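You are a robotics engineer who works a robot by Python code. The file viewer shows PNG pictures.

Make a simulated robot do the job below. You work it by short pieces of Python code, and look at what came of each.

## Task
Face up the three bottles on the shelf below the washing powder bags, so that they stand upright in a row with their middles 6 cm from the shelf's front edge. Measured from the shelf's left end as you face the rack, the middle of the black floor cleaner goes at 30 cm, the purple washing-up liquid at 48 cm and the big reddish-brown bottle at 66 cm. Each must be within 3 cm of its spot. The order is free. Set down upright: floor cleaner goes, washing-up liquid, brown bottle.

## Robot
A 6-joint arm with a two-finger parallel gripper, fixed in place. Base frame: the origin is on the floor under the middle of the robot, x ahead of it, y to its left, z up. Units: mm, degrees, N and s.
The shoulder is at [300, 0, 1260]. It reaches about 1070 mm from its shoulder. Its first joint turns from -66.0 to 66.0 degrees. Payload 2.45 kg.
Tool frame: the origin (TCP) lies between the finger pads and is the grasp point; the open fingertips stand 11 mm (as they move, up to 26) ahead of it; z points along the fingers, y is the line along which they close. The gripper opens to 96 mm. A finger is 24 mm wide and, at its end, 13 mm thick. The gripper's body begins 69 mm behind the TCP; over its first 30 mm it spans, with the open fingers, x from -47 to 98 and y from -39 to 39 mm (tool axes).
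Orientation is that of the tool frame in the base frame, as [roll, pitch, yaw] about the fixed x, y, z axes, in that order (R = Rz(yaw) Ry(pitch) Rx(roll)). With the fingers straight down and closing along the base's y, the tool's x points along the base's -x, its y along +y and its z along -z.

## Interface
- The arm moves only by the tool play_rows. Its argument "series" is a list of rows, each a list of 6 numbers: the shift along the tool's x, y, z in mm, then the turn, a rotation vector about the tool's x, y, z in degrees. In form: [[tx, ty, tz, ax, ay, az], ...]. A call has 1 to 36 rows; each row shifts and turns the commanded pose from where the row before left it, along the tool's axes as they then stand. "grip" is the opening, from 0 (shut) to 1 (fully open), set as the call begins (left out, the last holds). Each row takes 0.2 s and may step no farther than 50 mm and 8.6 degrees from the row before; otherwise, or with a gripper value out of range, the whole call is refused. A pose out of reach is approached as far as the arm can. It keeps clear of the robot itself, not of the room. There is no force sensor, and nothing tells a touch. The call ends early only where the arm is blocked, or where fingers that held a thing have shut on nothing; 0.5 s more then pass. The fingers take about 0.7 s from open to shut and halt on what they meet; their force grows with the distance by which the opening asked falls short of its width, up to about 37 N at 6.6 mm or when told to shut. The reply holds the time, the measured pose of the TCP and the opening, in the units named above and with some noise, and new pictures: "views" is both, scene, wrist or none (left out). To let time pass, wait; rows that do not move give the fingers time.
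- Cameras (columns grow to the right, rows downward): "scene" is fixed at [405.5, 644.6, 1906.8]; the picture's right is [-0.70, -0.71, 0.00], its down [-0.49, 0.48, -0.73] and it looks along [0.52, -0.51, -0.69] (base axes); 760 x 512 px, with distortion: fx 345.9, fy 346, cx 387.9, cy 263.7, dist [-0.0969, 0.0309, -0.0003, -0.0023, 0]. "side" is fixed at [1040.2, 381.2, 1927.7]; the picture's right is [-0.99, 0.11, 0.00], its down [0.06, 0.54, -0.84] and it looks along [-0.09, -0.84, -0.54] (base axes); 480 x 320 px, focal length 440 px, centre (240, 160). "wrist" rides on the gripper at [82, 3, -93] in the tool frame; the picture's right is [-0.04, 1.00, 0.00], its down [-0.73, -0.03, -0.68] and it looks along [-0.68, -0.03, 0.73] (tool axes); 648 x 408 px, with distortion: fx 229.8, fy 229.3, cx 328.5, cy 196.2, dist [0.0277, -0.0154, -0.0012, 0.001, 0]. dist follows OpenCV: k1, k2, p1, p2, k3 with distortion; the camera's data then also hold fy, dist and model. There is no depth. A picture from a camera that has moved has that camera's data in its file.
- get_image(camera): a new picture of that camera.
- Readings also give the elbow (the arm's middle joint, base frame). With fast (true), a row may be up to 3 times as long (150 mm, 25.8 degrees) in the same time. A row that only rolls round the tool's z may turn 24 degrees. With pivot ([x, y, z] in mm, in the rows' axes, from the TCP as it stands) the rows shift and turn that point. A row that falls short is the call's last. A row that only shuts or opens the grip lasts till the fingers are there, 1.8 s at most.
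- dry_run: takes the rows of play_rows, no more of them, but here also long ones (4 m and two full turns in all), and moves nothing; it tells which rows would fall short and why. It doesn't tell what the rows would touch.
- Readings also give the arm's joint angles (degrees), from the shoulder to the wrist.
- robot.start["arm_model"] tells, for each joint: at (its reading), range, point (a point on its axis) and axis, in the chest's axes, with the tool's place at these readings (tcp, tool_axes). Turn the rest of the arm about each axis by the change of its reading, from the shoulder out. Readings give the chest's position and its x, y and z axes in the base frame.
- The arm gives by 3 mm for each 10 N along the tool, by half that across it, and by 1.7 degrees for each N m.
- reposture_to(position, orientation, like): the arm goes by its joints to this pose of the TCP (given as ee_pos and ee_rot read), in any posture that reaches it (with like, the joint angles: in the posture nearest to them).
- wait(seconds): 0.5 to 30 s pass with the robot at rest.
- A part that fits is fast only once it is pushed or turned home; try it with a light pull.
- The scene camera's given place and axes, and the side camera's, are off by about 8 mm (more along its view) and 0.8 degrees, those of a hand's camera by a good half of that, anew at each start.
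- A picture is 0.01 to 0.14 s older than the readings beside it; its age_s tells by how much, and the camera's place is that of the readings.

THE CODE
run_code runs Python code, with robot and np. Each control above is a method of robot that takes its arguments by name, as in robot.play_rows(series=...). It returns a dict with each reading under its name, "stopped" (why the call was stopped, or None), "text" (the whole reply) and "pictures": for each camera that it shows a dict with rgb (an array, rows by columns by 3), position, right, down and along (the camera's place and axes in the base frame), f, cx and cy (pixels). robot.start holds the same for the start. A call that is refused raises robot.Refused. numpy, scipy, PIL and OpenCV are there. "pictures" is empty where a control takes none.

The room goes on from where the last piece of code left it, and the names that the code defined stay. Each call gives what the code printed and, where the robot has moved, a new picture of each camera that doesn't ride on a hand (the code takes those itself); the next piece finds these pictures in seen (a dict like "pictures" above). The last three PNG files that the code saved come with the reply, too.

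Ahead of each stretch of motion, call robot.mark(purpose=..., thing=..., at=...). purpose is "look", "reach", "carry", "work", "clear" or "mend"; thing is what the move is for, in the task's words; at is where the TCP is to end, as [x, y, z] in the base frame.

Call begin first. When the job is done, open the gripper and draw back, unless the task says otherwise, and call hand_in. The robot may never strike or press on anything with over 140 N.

Request:
begin()

```text
The code runs in /workdir/runs/start0.
time_s: 0.0
ee_pos: [1023.9, 6.7, 883.8]
ee_rot: [-179.9, -0.1, -180.0]
opening: 96.0
joint angles: [-0.5, 45.6, 0.0, 69.5, 0.0, -115.0, 0.5]
elbow: [644.3, 6.9, 977.6]
chest position: [301.8, -0.5, 1259.4]
chest axes: [[1.0, 0.0, -0.0021], [0.0, 1.0, -0.0001], [0.0021, 0.0001, 1.0]]
at 0 s; pictures: scene, side
```

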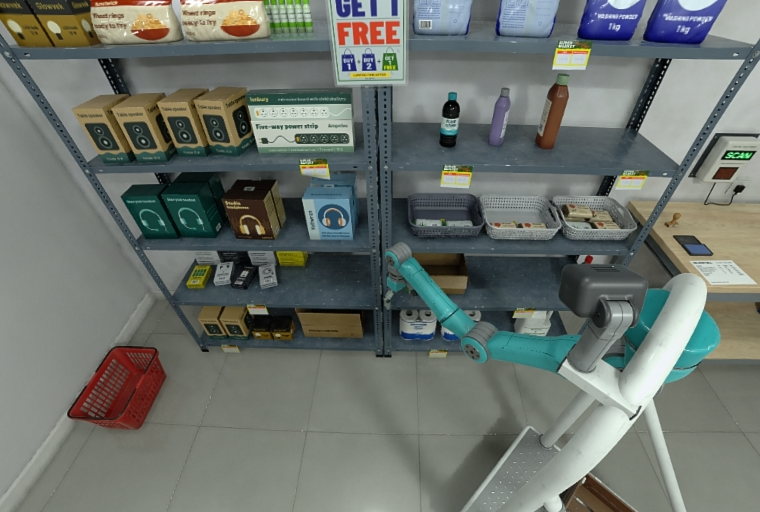

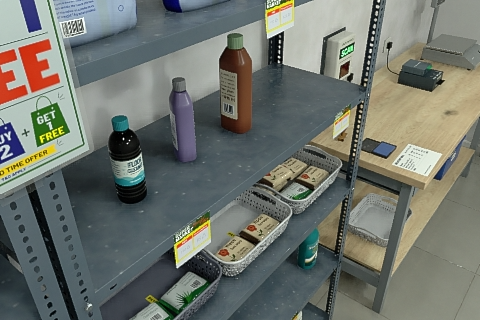

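```python
import cv2, json
from PIL import Image
s=robot.start
print(s.keys())
for k,v in s.items():
    if k!='pictures': print(k,v)
P={}
for c in ['scene','side','wrist']:
    r=robot.get_image(camera=c)
    p=r['pictures'][c]; P[c]=p
    print(c,{k:v for k,v in p.items() if k!='rgb'})
    im=Image.fromarray(p['rgb']); im.save(f'{c}_raw.png')
for c in ['scene','side','wrist']:
    im=Image.fromarray(P[c]['rgb']);k=3 if c=='side' else 2
    im.resize((im.width*k,im.height*k),Image.LANCZOS).save(f'{c}0.png')
```

```text
dict_keys(['stopped', 'text', 'time_s', 'ee_pos', 'ee_rot', 'opening', 'joint angles', 'elbow', 'chest position', 'chest axes', 'pictures', 'arm_model'])
stopped None
text time_s: 0.0
ee_pos: [1023.9, 6.7, 883.8]
ee_rot: [-179.9, -0.1, -180.0]
opening: 96.0
joint angles: [-0.5, 45.6, 0.0, 69.5, 0.0, -115.0, 0.5]
elbow: [644.3, 6.9, 977.6]
chest position: [301.8, -0.5, 1259.4]
chest axes: [[1.0, 0.0, -0.0021], [0.0, 1.0, -0.0001], [0.0021, 0.0001, 1.0]]
time_s 0.0
ee_pos [1023.9, 6.7, 883.8]
ee_rot [-179.9, -0.1, -180.0]
opening 96.0
joint angles [-0.5, 45.6, 0.0, 69.5, 0.0, -115.0, 0.5]
elbow [644.3, 6.9, 977.6]
chest position [301.8, -0.5, 1259.4]
chest axes [[1.0, 0.0, -0.0021], [0.0, 1.0, -0.0001], [0.0021, 0.0001, 1.0]]
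arm_model {'at': [-0.52, 45.57, 0.0, 69.47, 0.0, -114.99, 0.52], 'range': [[-64.0, 64.0], [-84.0, 124.0], [0.0, 0.0], [2.0, 147.0], [-164.0, 164.0], [-115.0, 115.0], [-172.0, 172.0]], 'point': [[-2.8, -0.2, 101.0], [-2.6, -0.1, 1.0], [93.0, 0.7, -92.3], [344.7, 3.1, -280.6], [476.5, 4.3, -264.0], [719.4, 6.5, -149.9], [719.6, 6.5, -219.9]], 'axis': [[0.0021, 0.0001, -1.0], [0.0091, -1.0, -0.0001], [0.0, 0.0, 0.0], [0.0091, -1.0, -0.0001], [0.905, 0.0082, 0.4253], [0.0091, -1.0, 0.0], [0.0031, 0.0001, -1.0]], 'slides': [False, False, False, False, False, False, False], 'tcp': [720.1, 6.5, -371.5], 'tool_axes': [[-1.0, 0.0, -0.0031], [0.0, 1.0, 0.0001], [0.0031, 0.0001, -1.0]]}
scene {'position': array([ 405.5,  644.6, 1906.8]), 'right': array([-0.7016, -0.7126,  0.    ]), 'down': array([-0.4886,  0.481 , -0.728 ]), 'along': array([ 0.5187, -0.5107, -0.6856]), 'f': 345.9, 'cx': 387.9, 'cy': 263.7, 'fy': 346.0, 'dist': array([-0.0969,  0.0309, -0.0003, -0.0023,  0.    ]), 'model': 'radial', 'age_s': 0.074}
side {'position': array([1040.2,  381.2, 1927.7]), 'right': array([-0.9943,  0.1066,  0.    ]), 'down': array([ 0.0579,  0.5394, -0.8401]), 'along': array([-0.0896, -0.8353, -0.5425]), 'f': 439.6, 'cx': 240.0, 'cy': 160.0, 'age_s': 0.101}
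wrist {'position': array([943.3,  11.2, 975.8]), 'right': array([ 3.930e-02,  9.992e-01, -3.000e-04]), 'down': array([ 0.7346, -0.0287,  0.6779]), 'along': array([ 0.6773, -0.0269, -0.7352]), 'f': 229.8, 'cx': 328.5, 'cy': 196.2, 'fy': 229.3, 'dist': array([ 0.0277, -0.0154, -0.0012,  0.001 ,  0.    ]), 'model': 'radial', 'age_s': 0.093}
at 0 s; pictures: scene0.png, side0.png, wrist0.png
```

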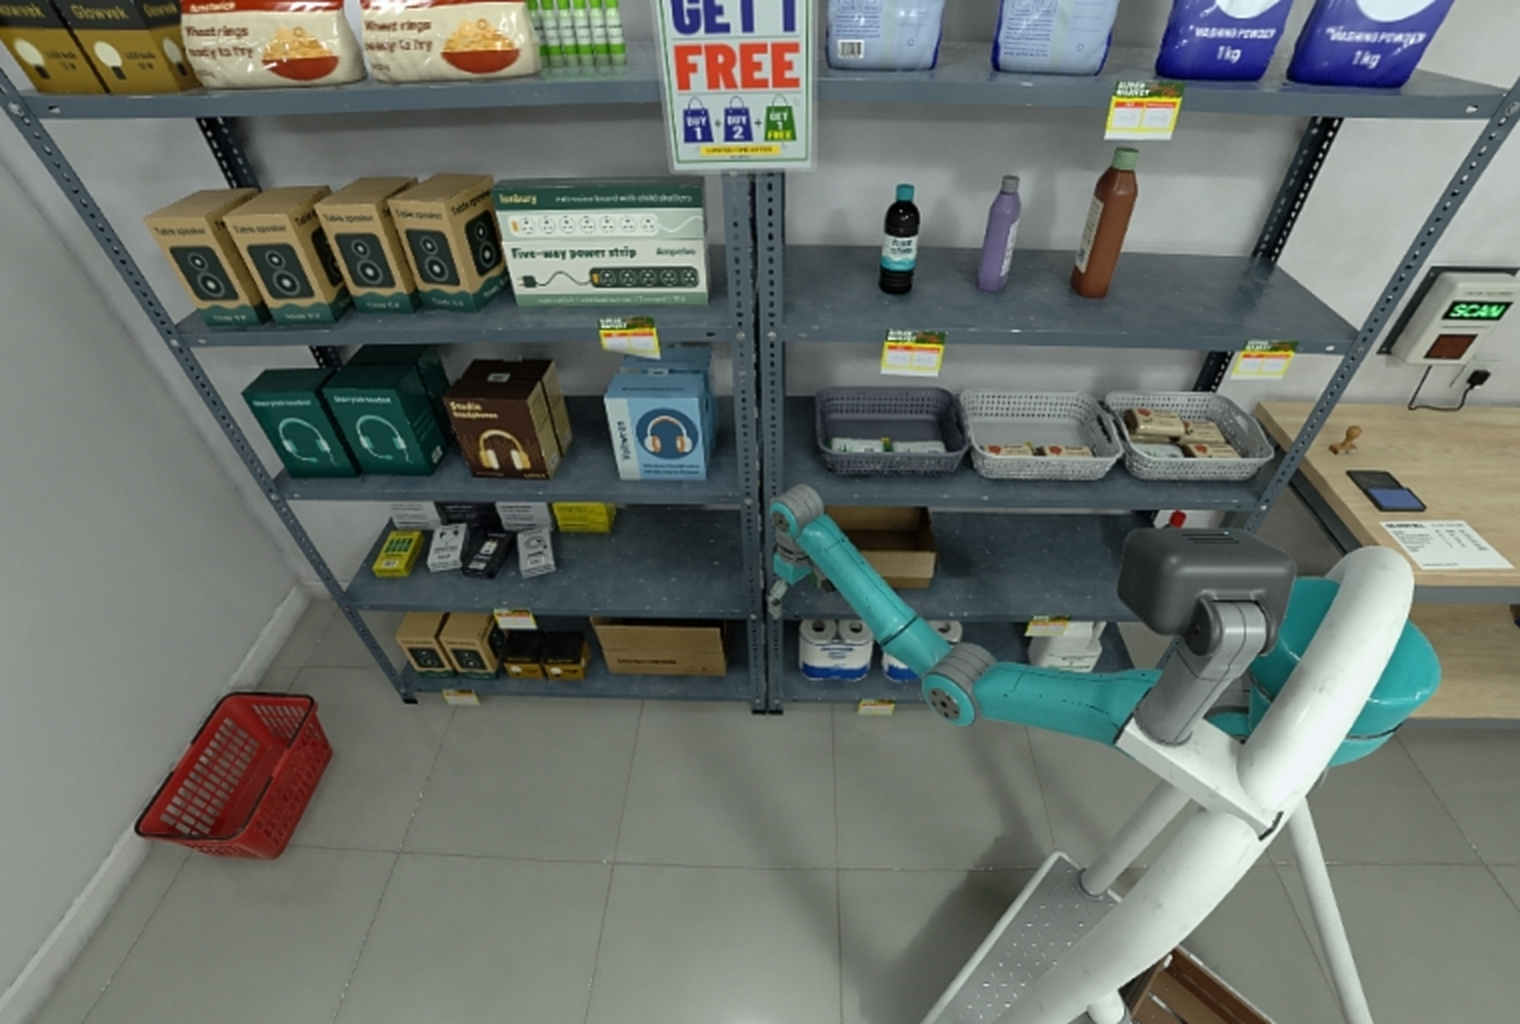

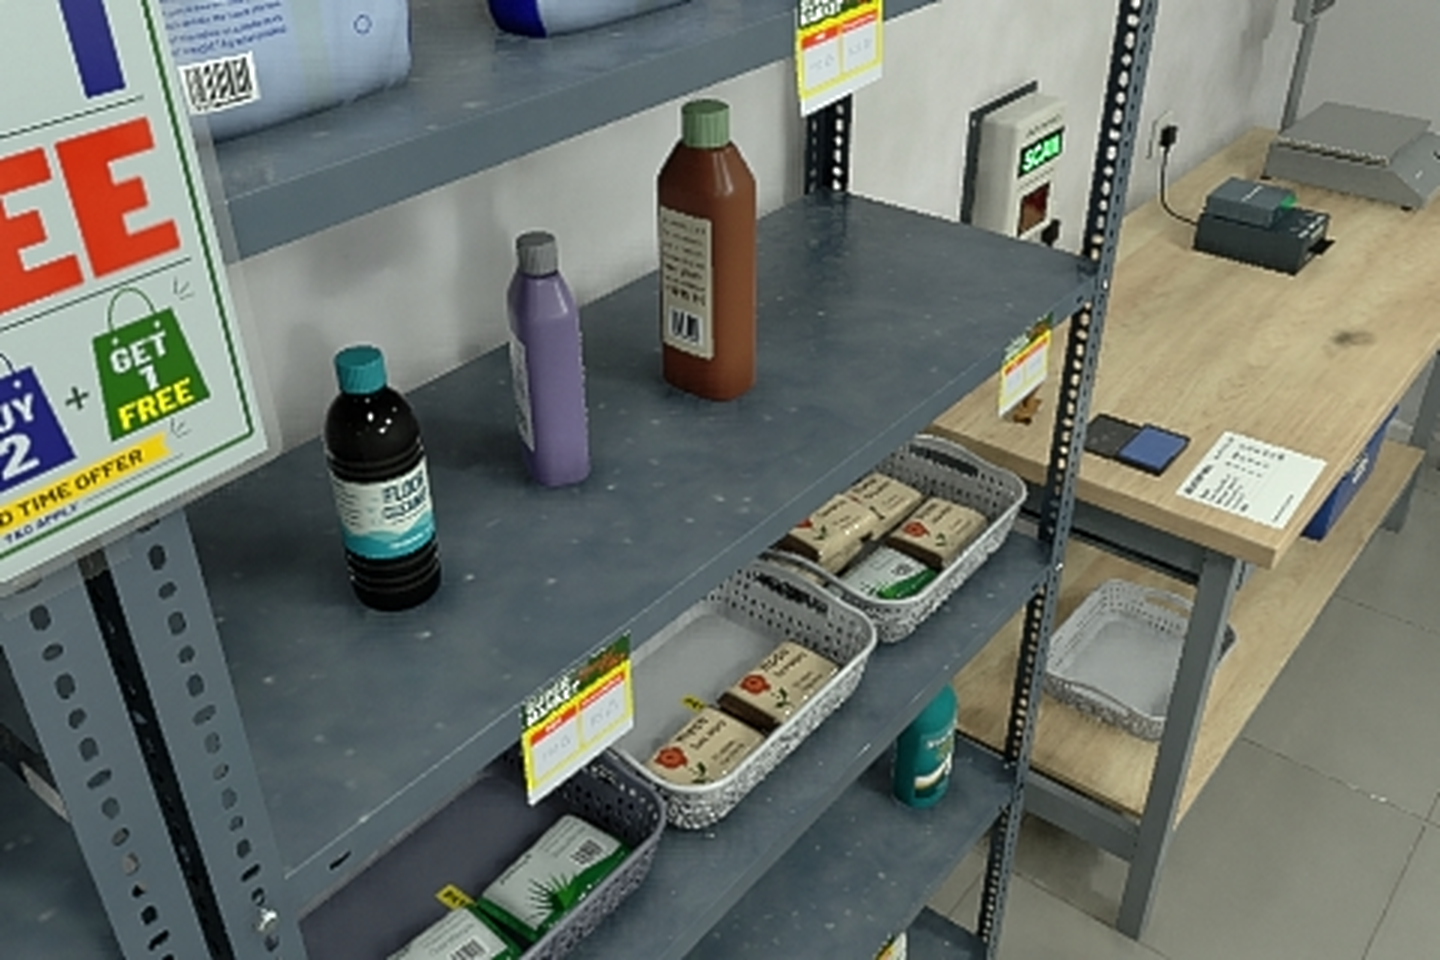

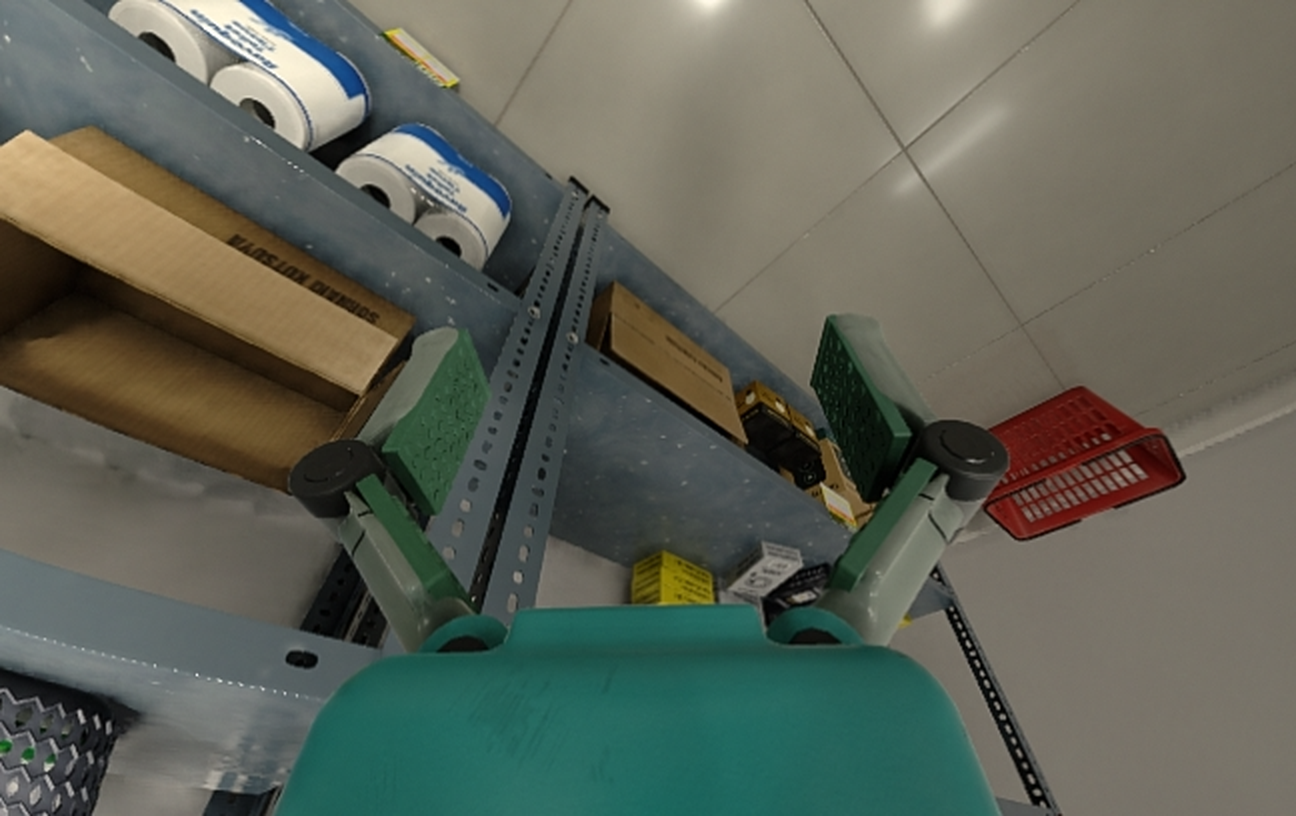

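```python
from PIL import ImageDraw
def camK(p):
    return np.array([[p['f'],0,p['cx']],[0,p.get('fy',p['f']),p['cy']],[0,0,1.]]), np.array(p.get('dist',np.zeros(5)),float)
def camR(p):
    R=np.array([p['right'],p['down'],p['along']],float).T
    u,_,vt=np.linalg.svd(R); return u@vt
def ray(p,uv):
    K,D=camK(p)
    n=cv2.undistortPointsIter(np.array([[uv]],float),K,D,None,None,(3,100,1e-9))[0,0]
    d=camR(p)@np.array([n[0],n[1],1]); return np.array(p['position'],float),d/np.linalg.norm(d)
def proj(p,X):
    X=np.atleast_2d(np.array(X,float));K,D=camK(p)
    Xc=(X-p['position'])@camR(p)
    return cv2.projectPoints(Xc,np.zeros(3),np.zeros(3),K,D)[0][:,0]
def tri(obs):
    A=np.zeros((3,3));b=np.zeros(3);rs=[ray(p,uv) for p,uv in obs]
    for o,d in rs:
        M=np.eye(3)-np.outer(d,d);A+=M;b+=M@o
    X=np.linalg.solve(A,b)
    return X,[round(float(np.linalg.norm(np.cross(X-o,d))),1) for o,d in rs]
def onz(p,uv,z):
    o,d=ray(p,uv);return o+d*(z-o[2])/d[2]
def zoom(rgb,box,k,name,step=10,pts=None):
    x0,y0,x1,y1=box
    im=Image.fromarray(np.clip(rgb,0,255).astype(np.uint8)).crop(box).resize(((x1-x0)*k,(y1-y0)*k),Image.BICUBIC)
    d=ImageDraw.Draw(im)
    for x in range((x0//step+1)*step,x1,step):
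        X=(x-x0+.5)*k; d.line([X,0,X,8],fill='yellow'); d.text((X-8,9),str(x),fill='yellow')
        for y in range((y0//step+1)*step,y1,step):
            Y=(y-y0+.5)*k; d.ellipse([X-1,Y-1,X+1,Y+1],fill='yellow')
    for y in range((y0//step+1)*step,y1,step):
        Y=(y-y0+.5)*k; d.line([0,Y,8,Y],fill='yellow'); d.text((10,Y-5),str(y),fill='yellow')
    if pts is not None:
        for u,v in pts:
            X=(u-x0+.5)*k;Y=(v-y0+.5)*k; d.ellipse([X-1.5,Y-1.5,X+1.5,Y+1.5],fill='red')
    im.save(name)
def avg(c,n=8):
    ps=[robot.get_image(camera=c)['pictures'][c] for _ in range(n)]
    p=dict(ps[0]);p['rgb']=np.mean([q['rgb'] for q in ps],0)
    for k in ['position','right','down','along']: p[k]=np.mean([q[k] for q in ps],0)
    return p
A0={c:avg(c) for c in ['scene','side','wrist']}
zoom(A0['scene']['rgb'],(360,60,590,200),7,'a.png')
zoom(A0['scene']['rgb'],(540,10,760,200),6,'b.png')
zoom(A0['side']['rgb'],(90,20,270,220),6,'c.png')
```

```text
at 0 s; pictures: a.png, b.png, c.png
```

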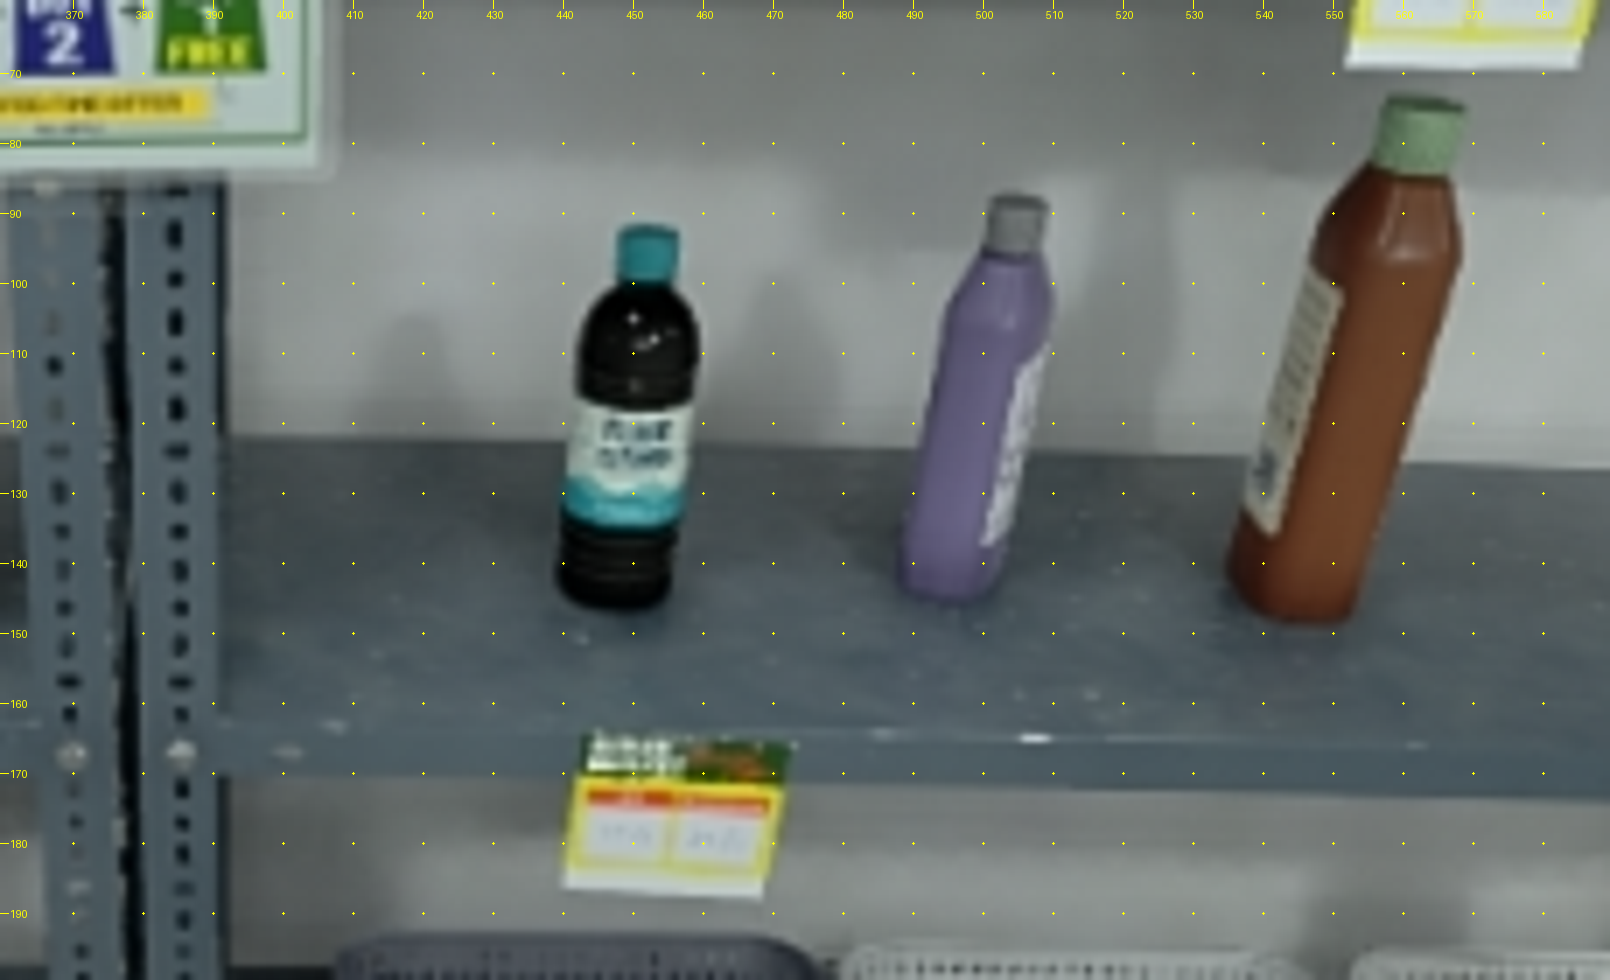

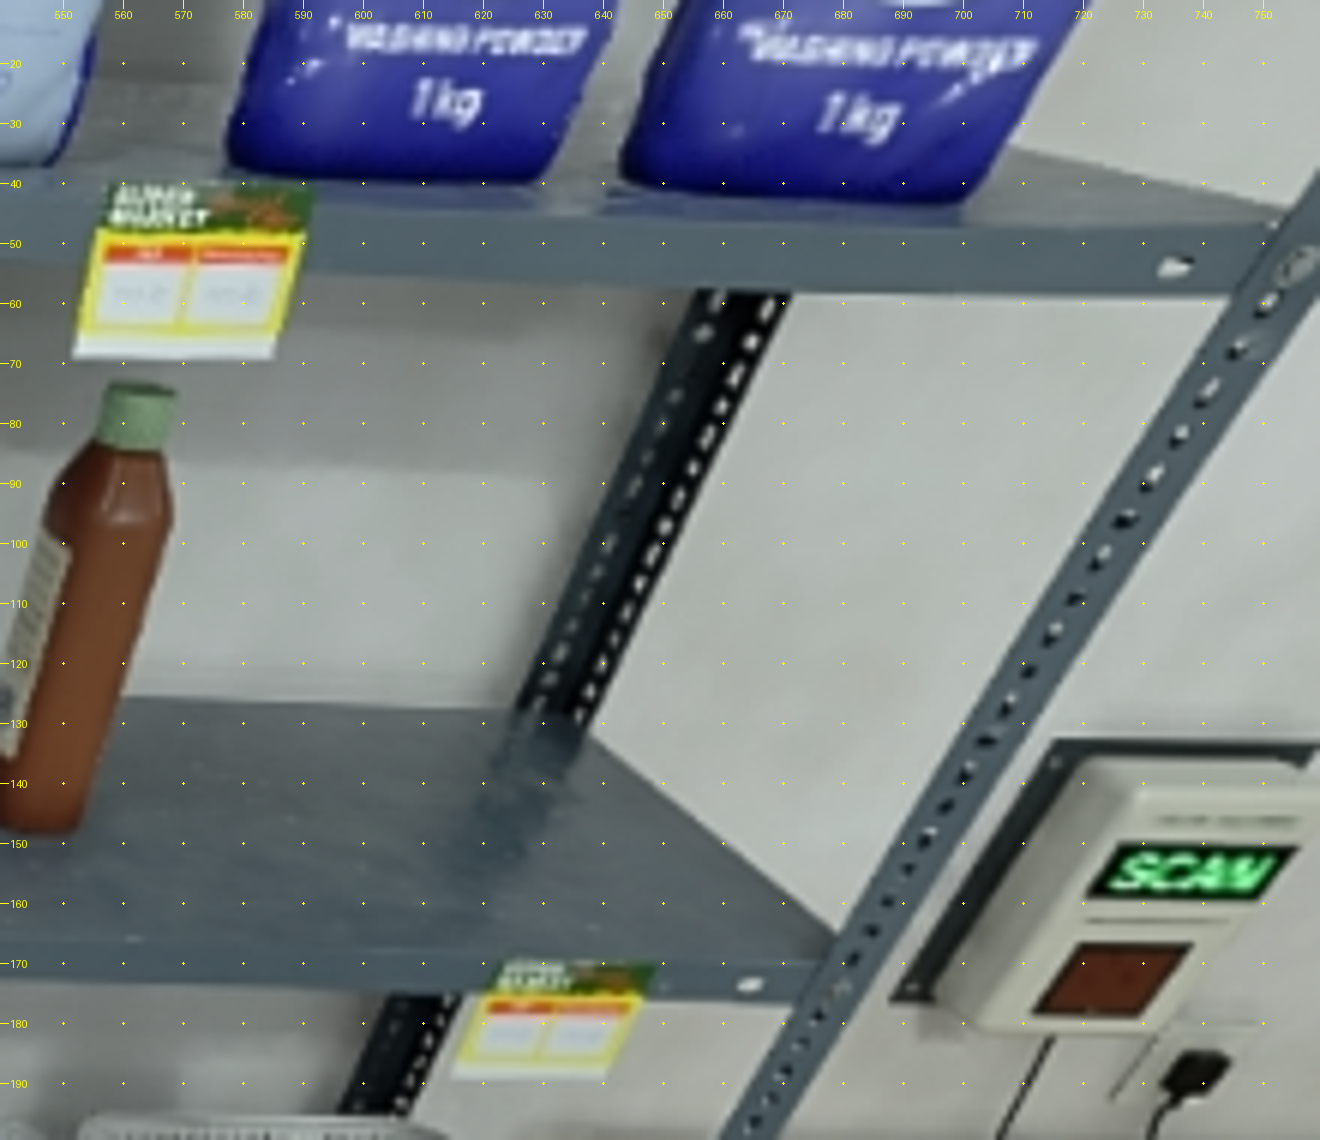

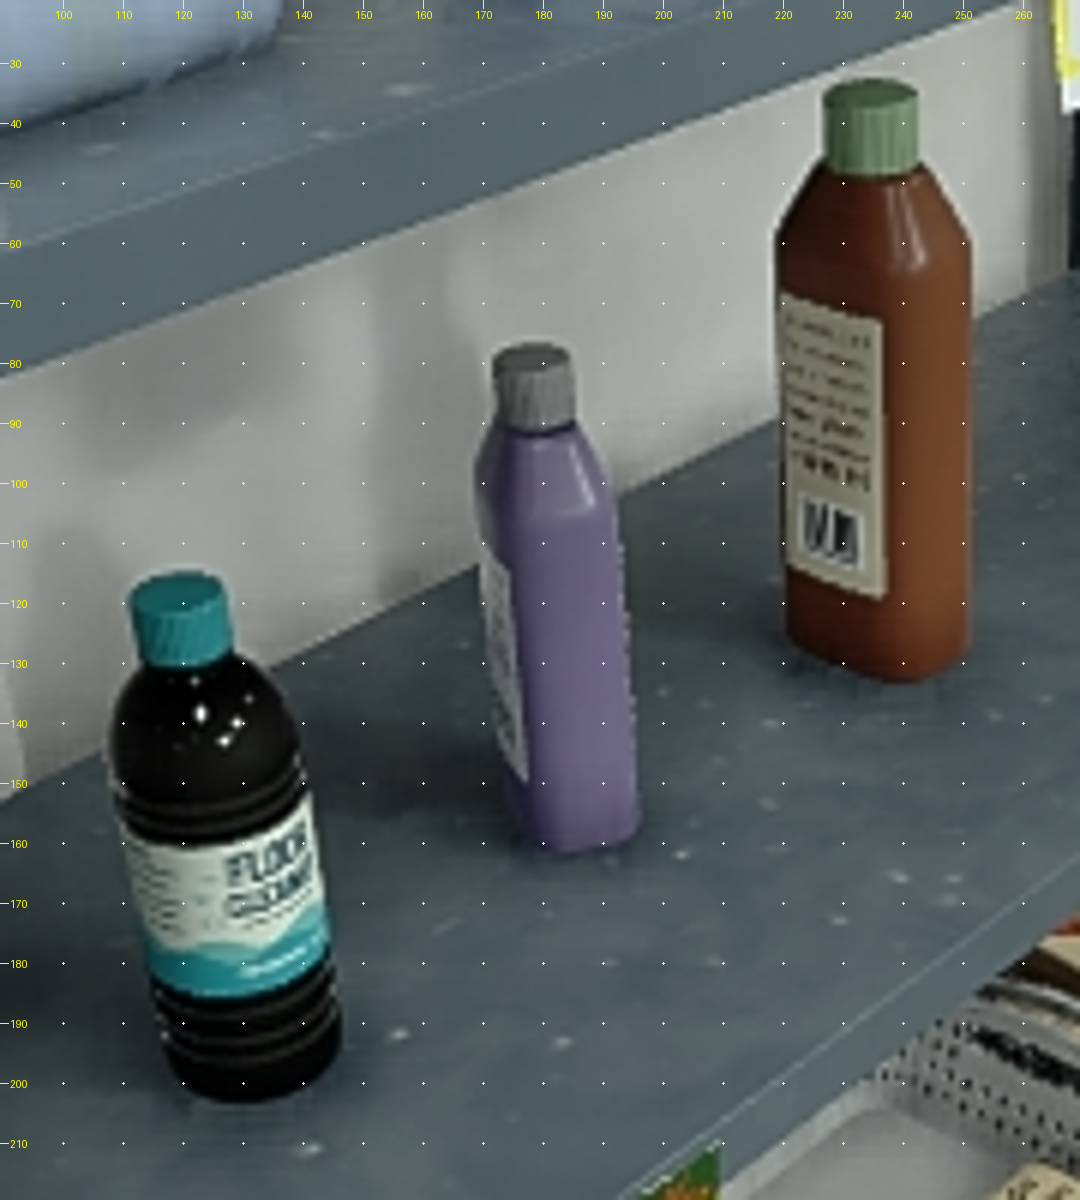

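```python
zoom(A0['side']['rgb'],(0,140,240,320),6,'a.png')
zoom(A0['side']['rgb'],(240,0,400,200),6,'b.png')
zoom(A0['scene']['rgb'],(340,220,520,380),7,'c.png')
```

```text
at 0 s; pictures: a.png, b.png, c.png
```

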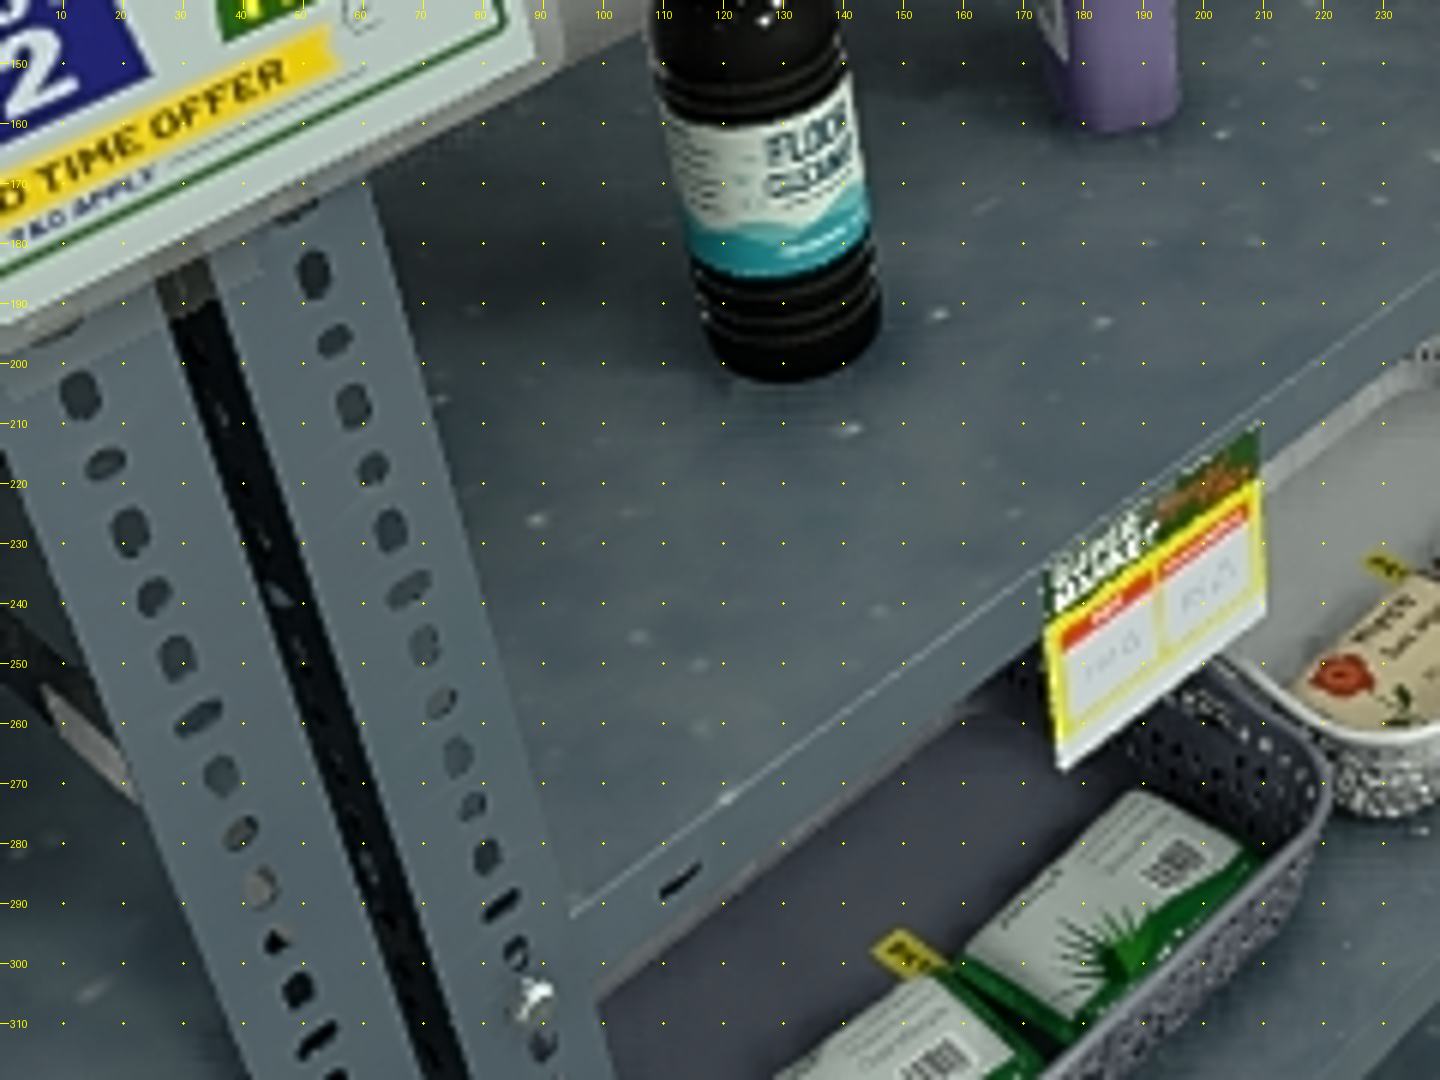

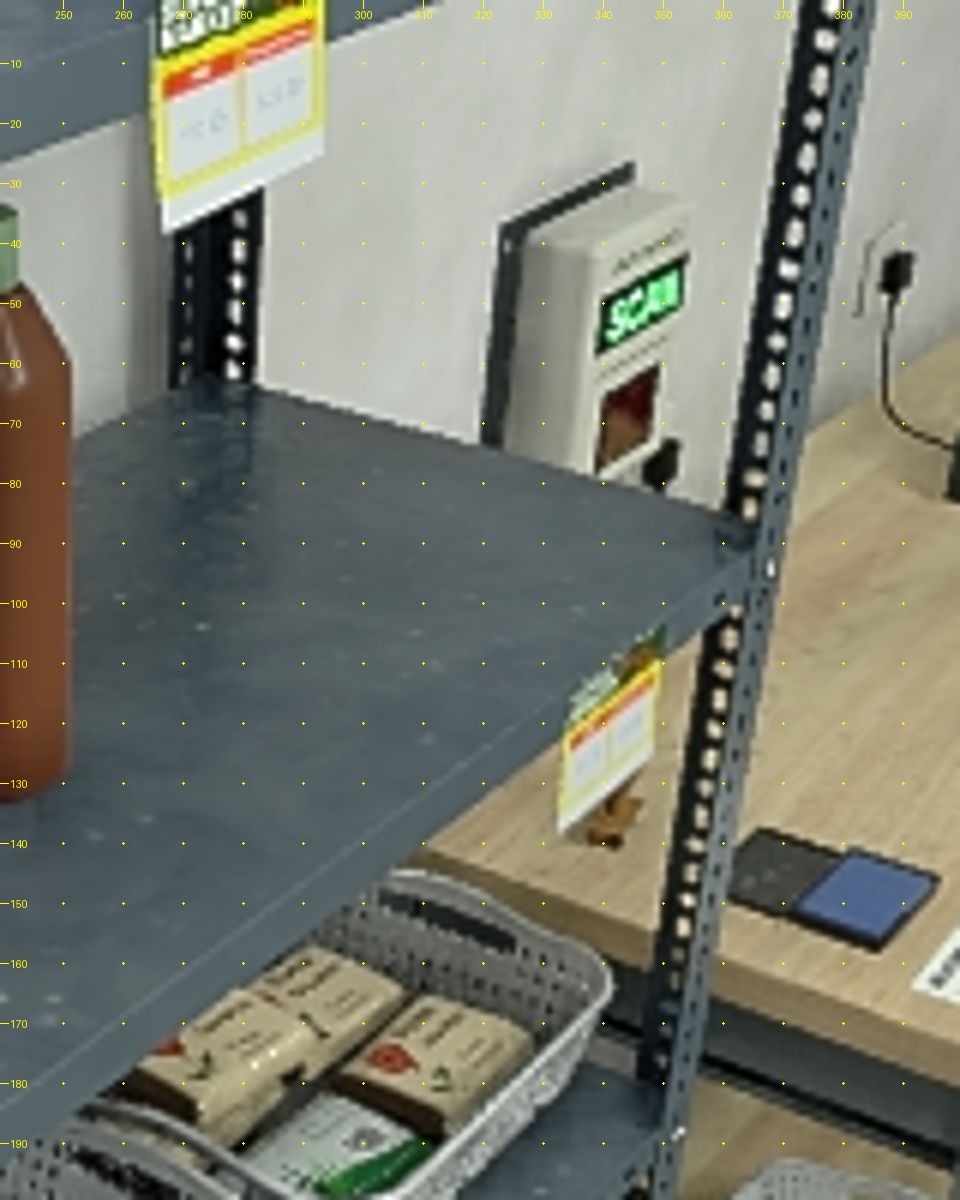

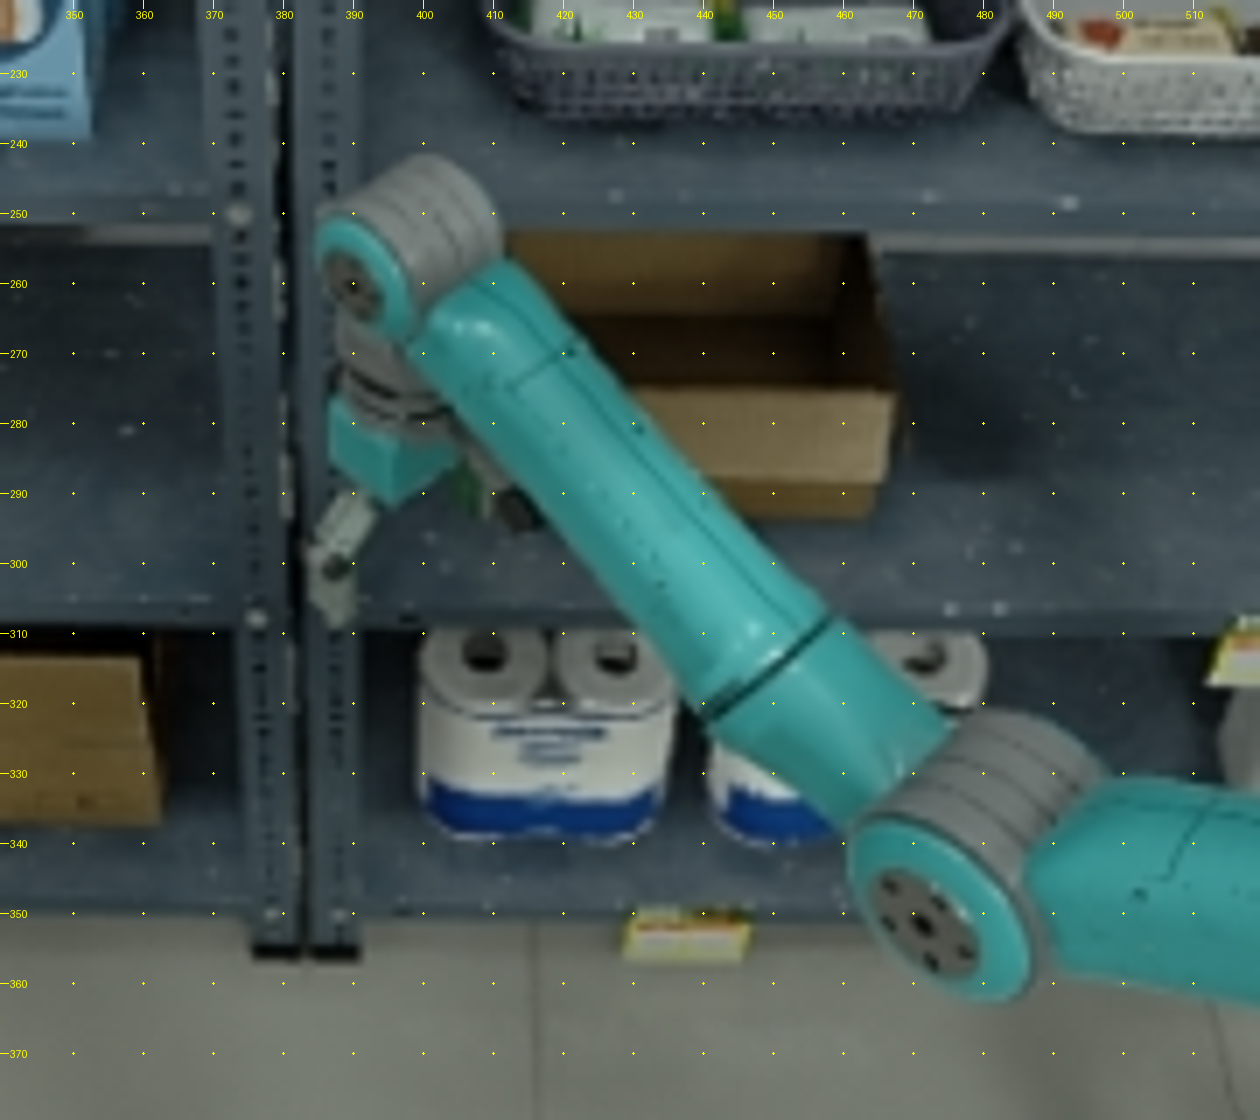

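```python
M={ # scene, side
'capK':((452.1,92.7),(119.2,117.6)),
'capP':((505.1,88.2),(178.0,78.9)),
'capB':((563.0,74.3),(234.6,34.9)),
'tag1BL':((439.9,186.2),(176.4,268.3)),
'tag1BR':((468.3,187.7),(210.4,241.5)),
'tag1TL':((442.8,164.3),(173.2,234.5)),
'tag1TR':((472.6,165.6),(209.3,210.2)),
'tag2BL':((614.8,189.2),(332.4,138.5)),
'tag2BR':((640.3,189.3),(348.4,124.6)),
'tag2TR':((649.3,169.8),(350.3,103.5)),
'tag3BL':((551.5,69.1),(266.8,38.4)),
'tag3BR':((584.9,69.3),(293.3,24.9)),
'boltL':((385.4,167.0),(88.3,306.3)),
'slotL':((400.7,166.8),(112.8,286.3)),
'slotR':((664.4,173.5),(359.3,99.2)),
'boltR':((679.0,174.5),(367.8,94.3)),
'signBR':((404.7,83.2),(88.5,149.5)),
'scanTL':((715.0,132.7),(322.7,37.0)),
}
for k,(a,b) in M.items():
    X,e=tri([(A0['scene'],a),(A0['side'],b)]);print(k,X.round(1),e)
zoom(A0['wrist']['rgb'],(170,0,390,200),6,'a.png')
zoom(A0['wrist']['rgb'],(0,230,260,408),5,'b.png')
zoom(A0['scene']['rgb'],(50,300,460,512),4,'c.png')
```

```text
capK [1204.7 -476.4 1502.8] [6.3, 6.3]
capP [1082.2 -649.5 1513.9] [6.3, 6.3]
capB [ 928.6 -789.  1574.7] [5.5, 5.5]
tag1BL [1103.9 -318.5 1207.7] [7.7, 7.7]
tag1BR [1025.6 -400.6 1201.4] [6.9, 6.9]
tag1TL [1104.2 -324.4 1299.5] [6.0, 6.0]
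tag1TR [1024.6 -403.1 1295.3] [7.0, 7.0]
tag2BL [ 601.8 -838.5 1204.5] [4.9, 4.9]
tag2BR [ 523.4 -916.2 1208.9] [3.5, 3.5]
tag2TR [ 528.6 -914.1 1293.1] [6.0, 6.0]
tag3BL [ 881.6 -549.1 1637.4] [4.5, 4.5]
tag3BR [ 806.3 -631.5 1640.5] [4.0, 4.0]
boltL [1250.1 -165.2 1290.7] [8.0, 8.0]
slotL [1213.7 -209.2 1288.5] [8.4, 8.4]
slotR [ 477.5 -967.5 1279.9] [4.5, 4.5]
boltR [  432.  -1008.   1278.7] [5.1, 5.1]
signBR [1206.7 -214.7 1583.6] [6.9, 6.9]
scanTL [  403.3 -1718.7  1265.3] [5.6, 5.6]
at 0 s; pictures: a.png, b.png, c.png
```

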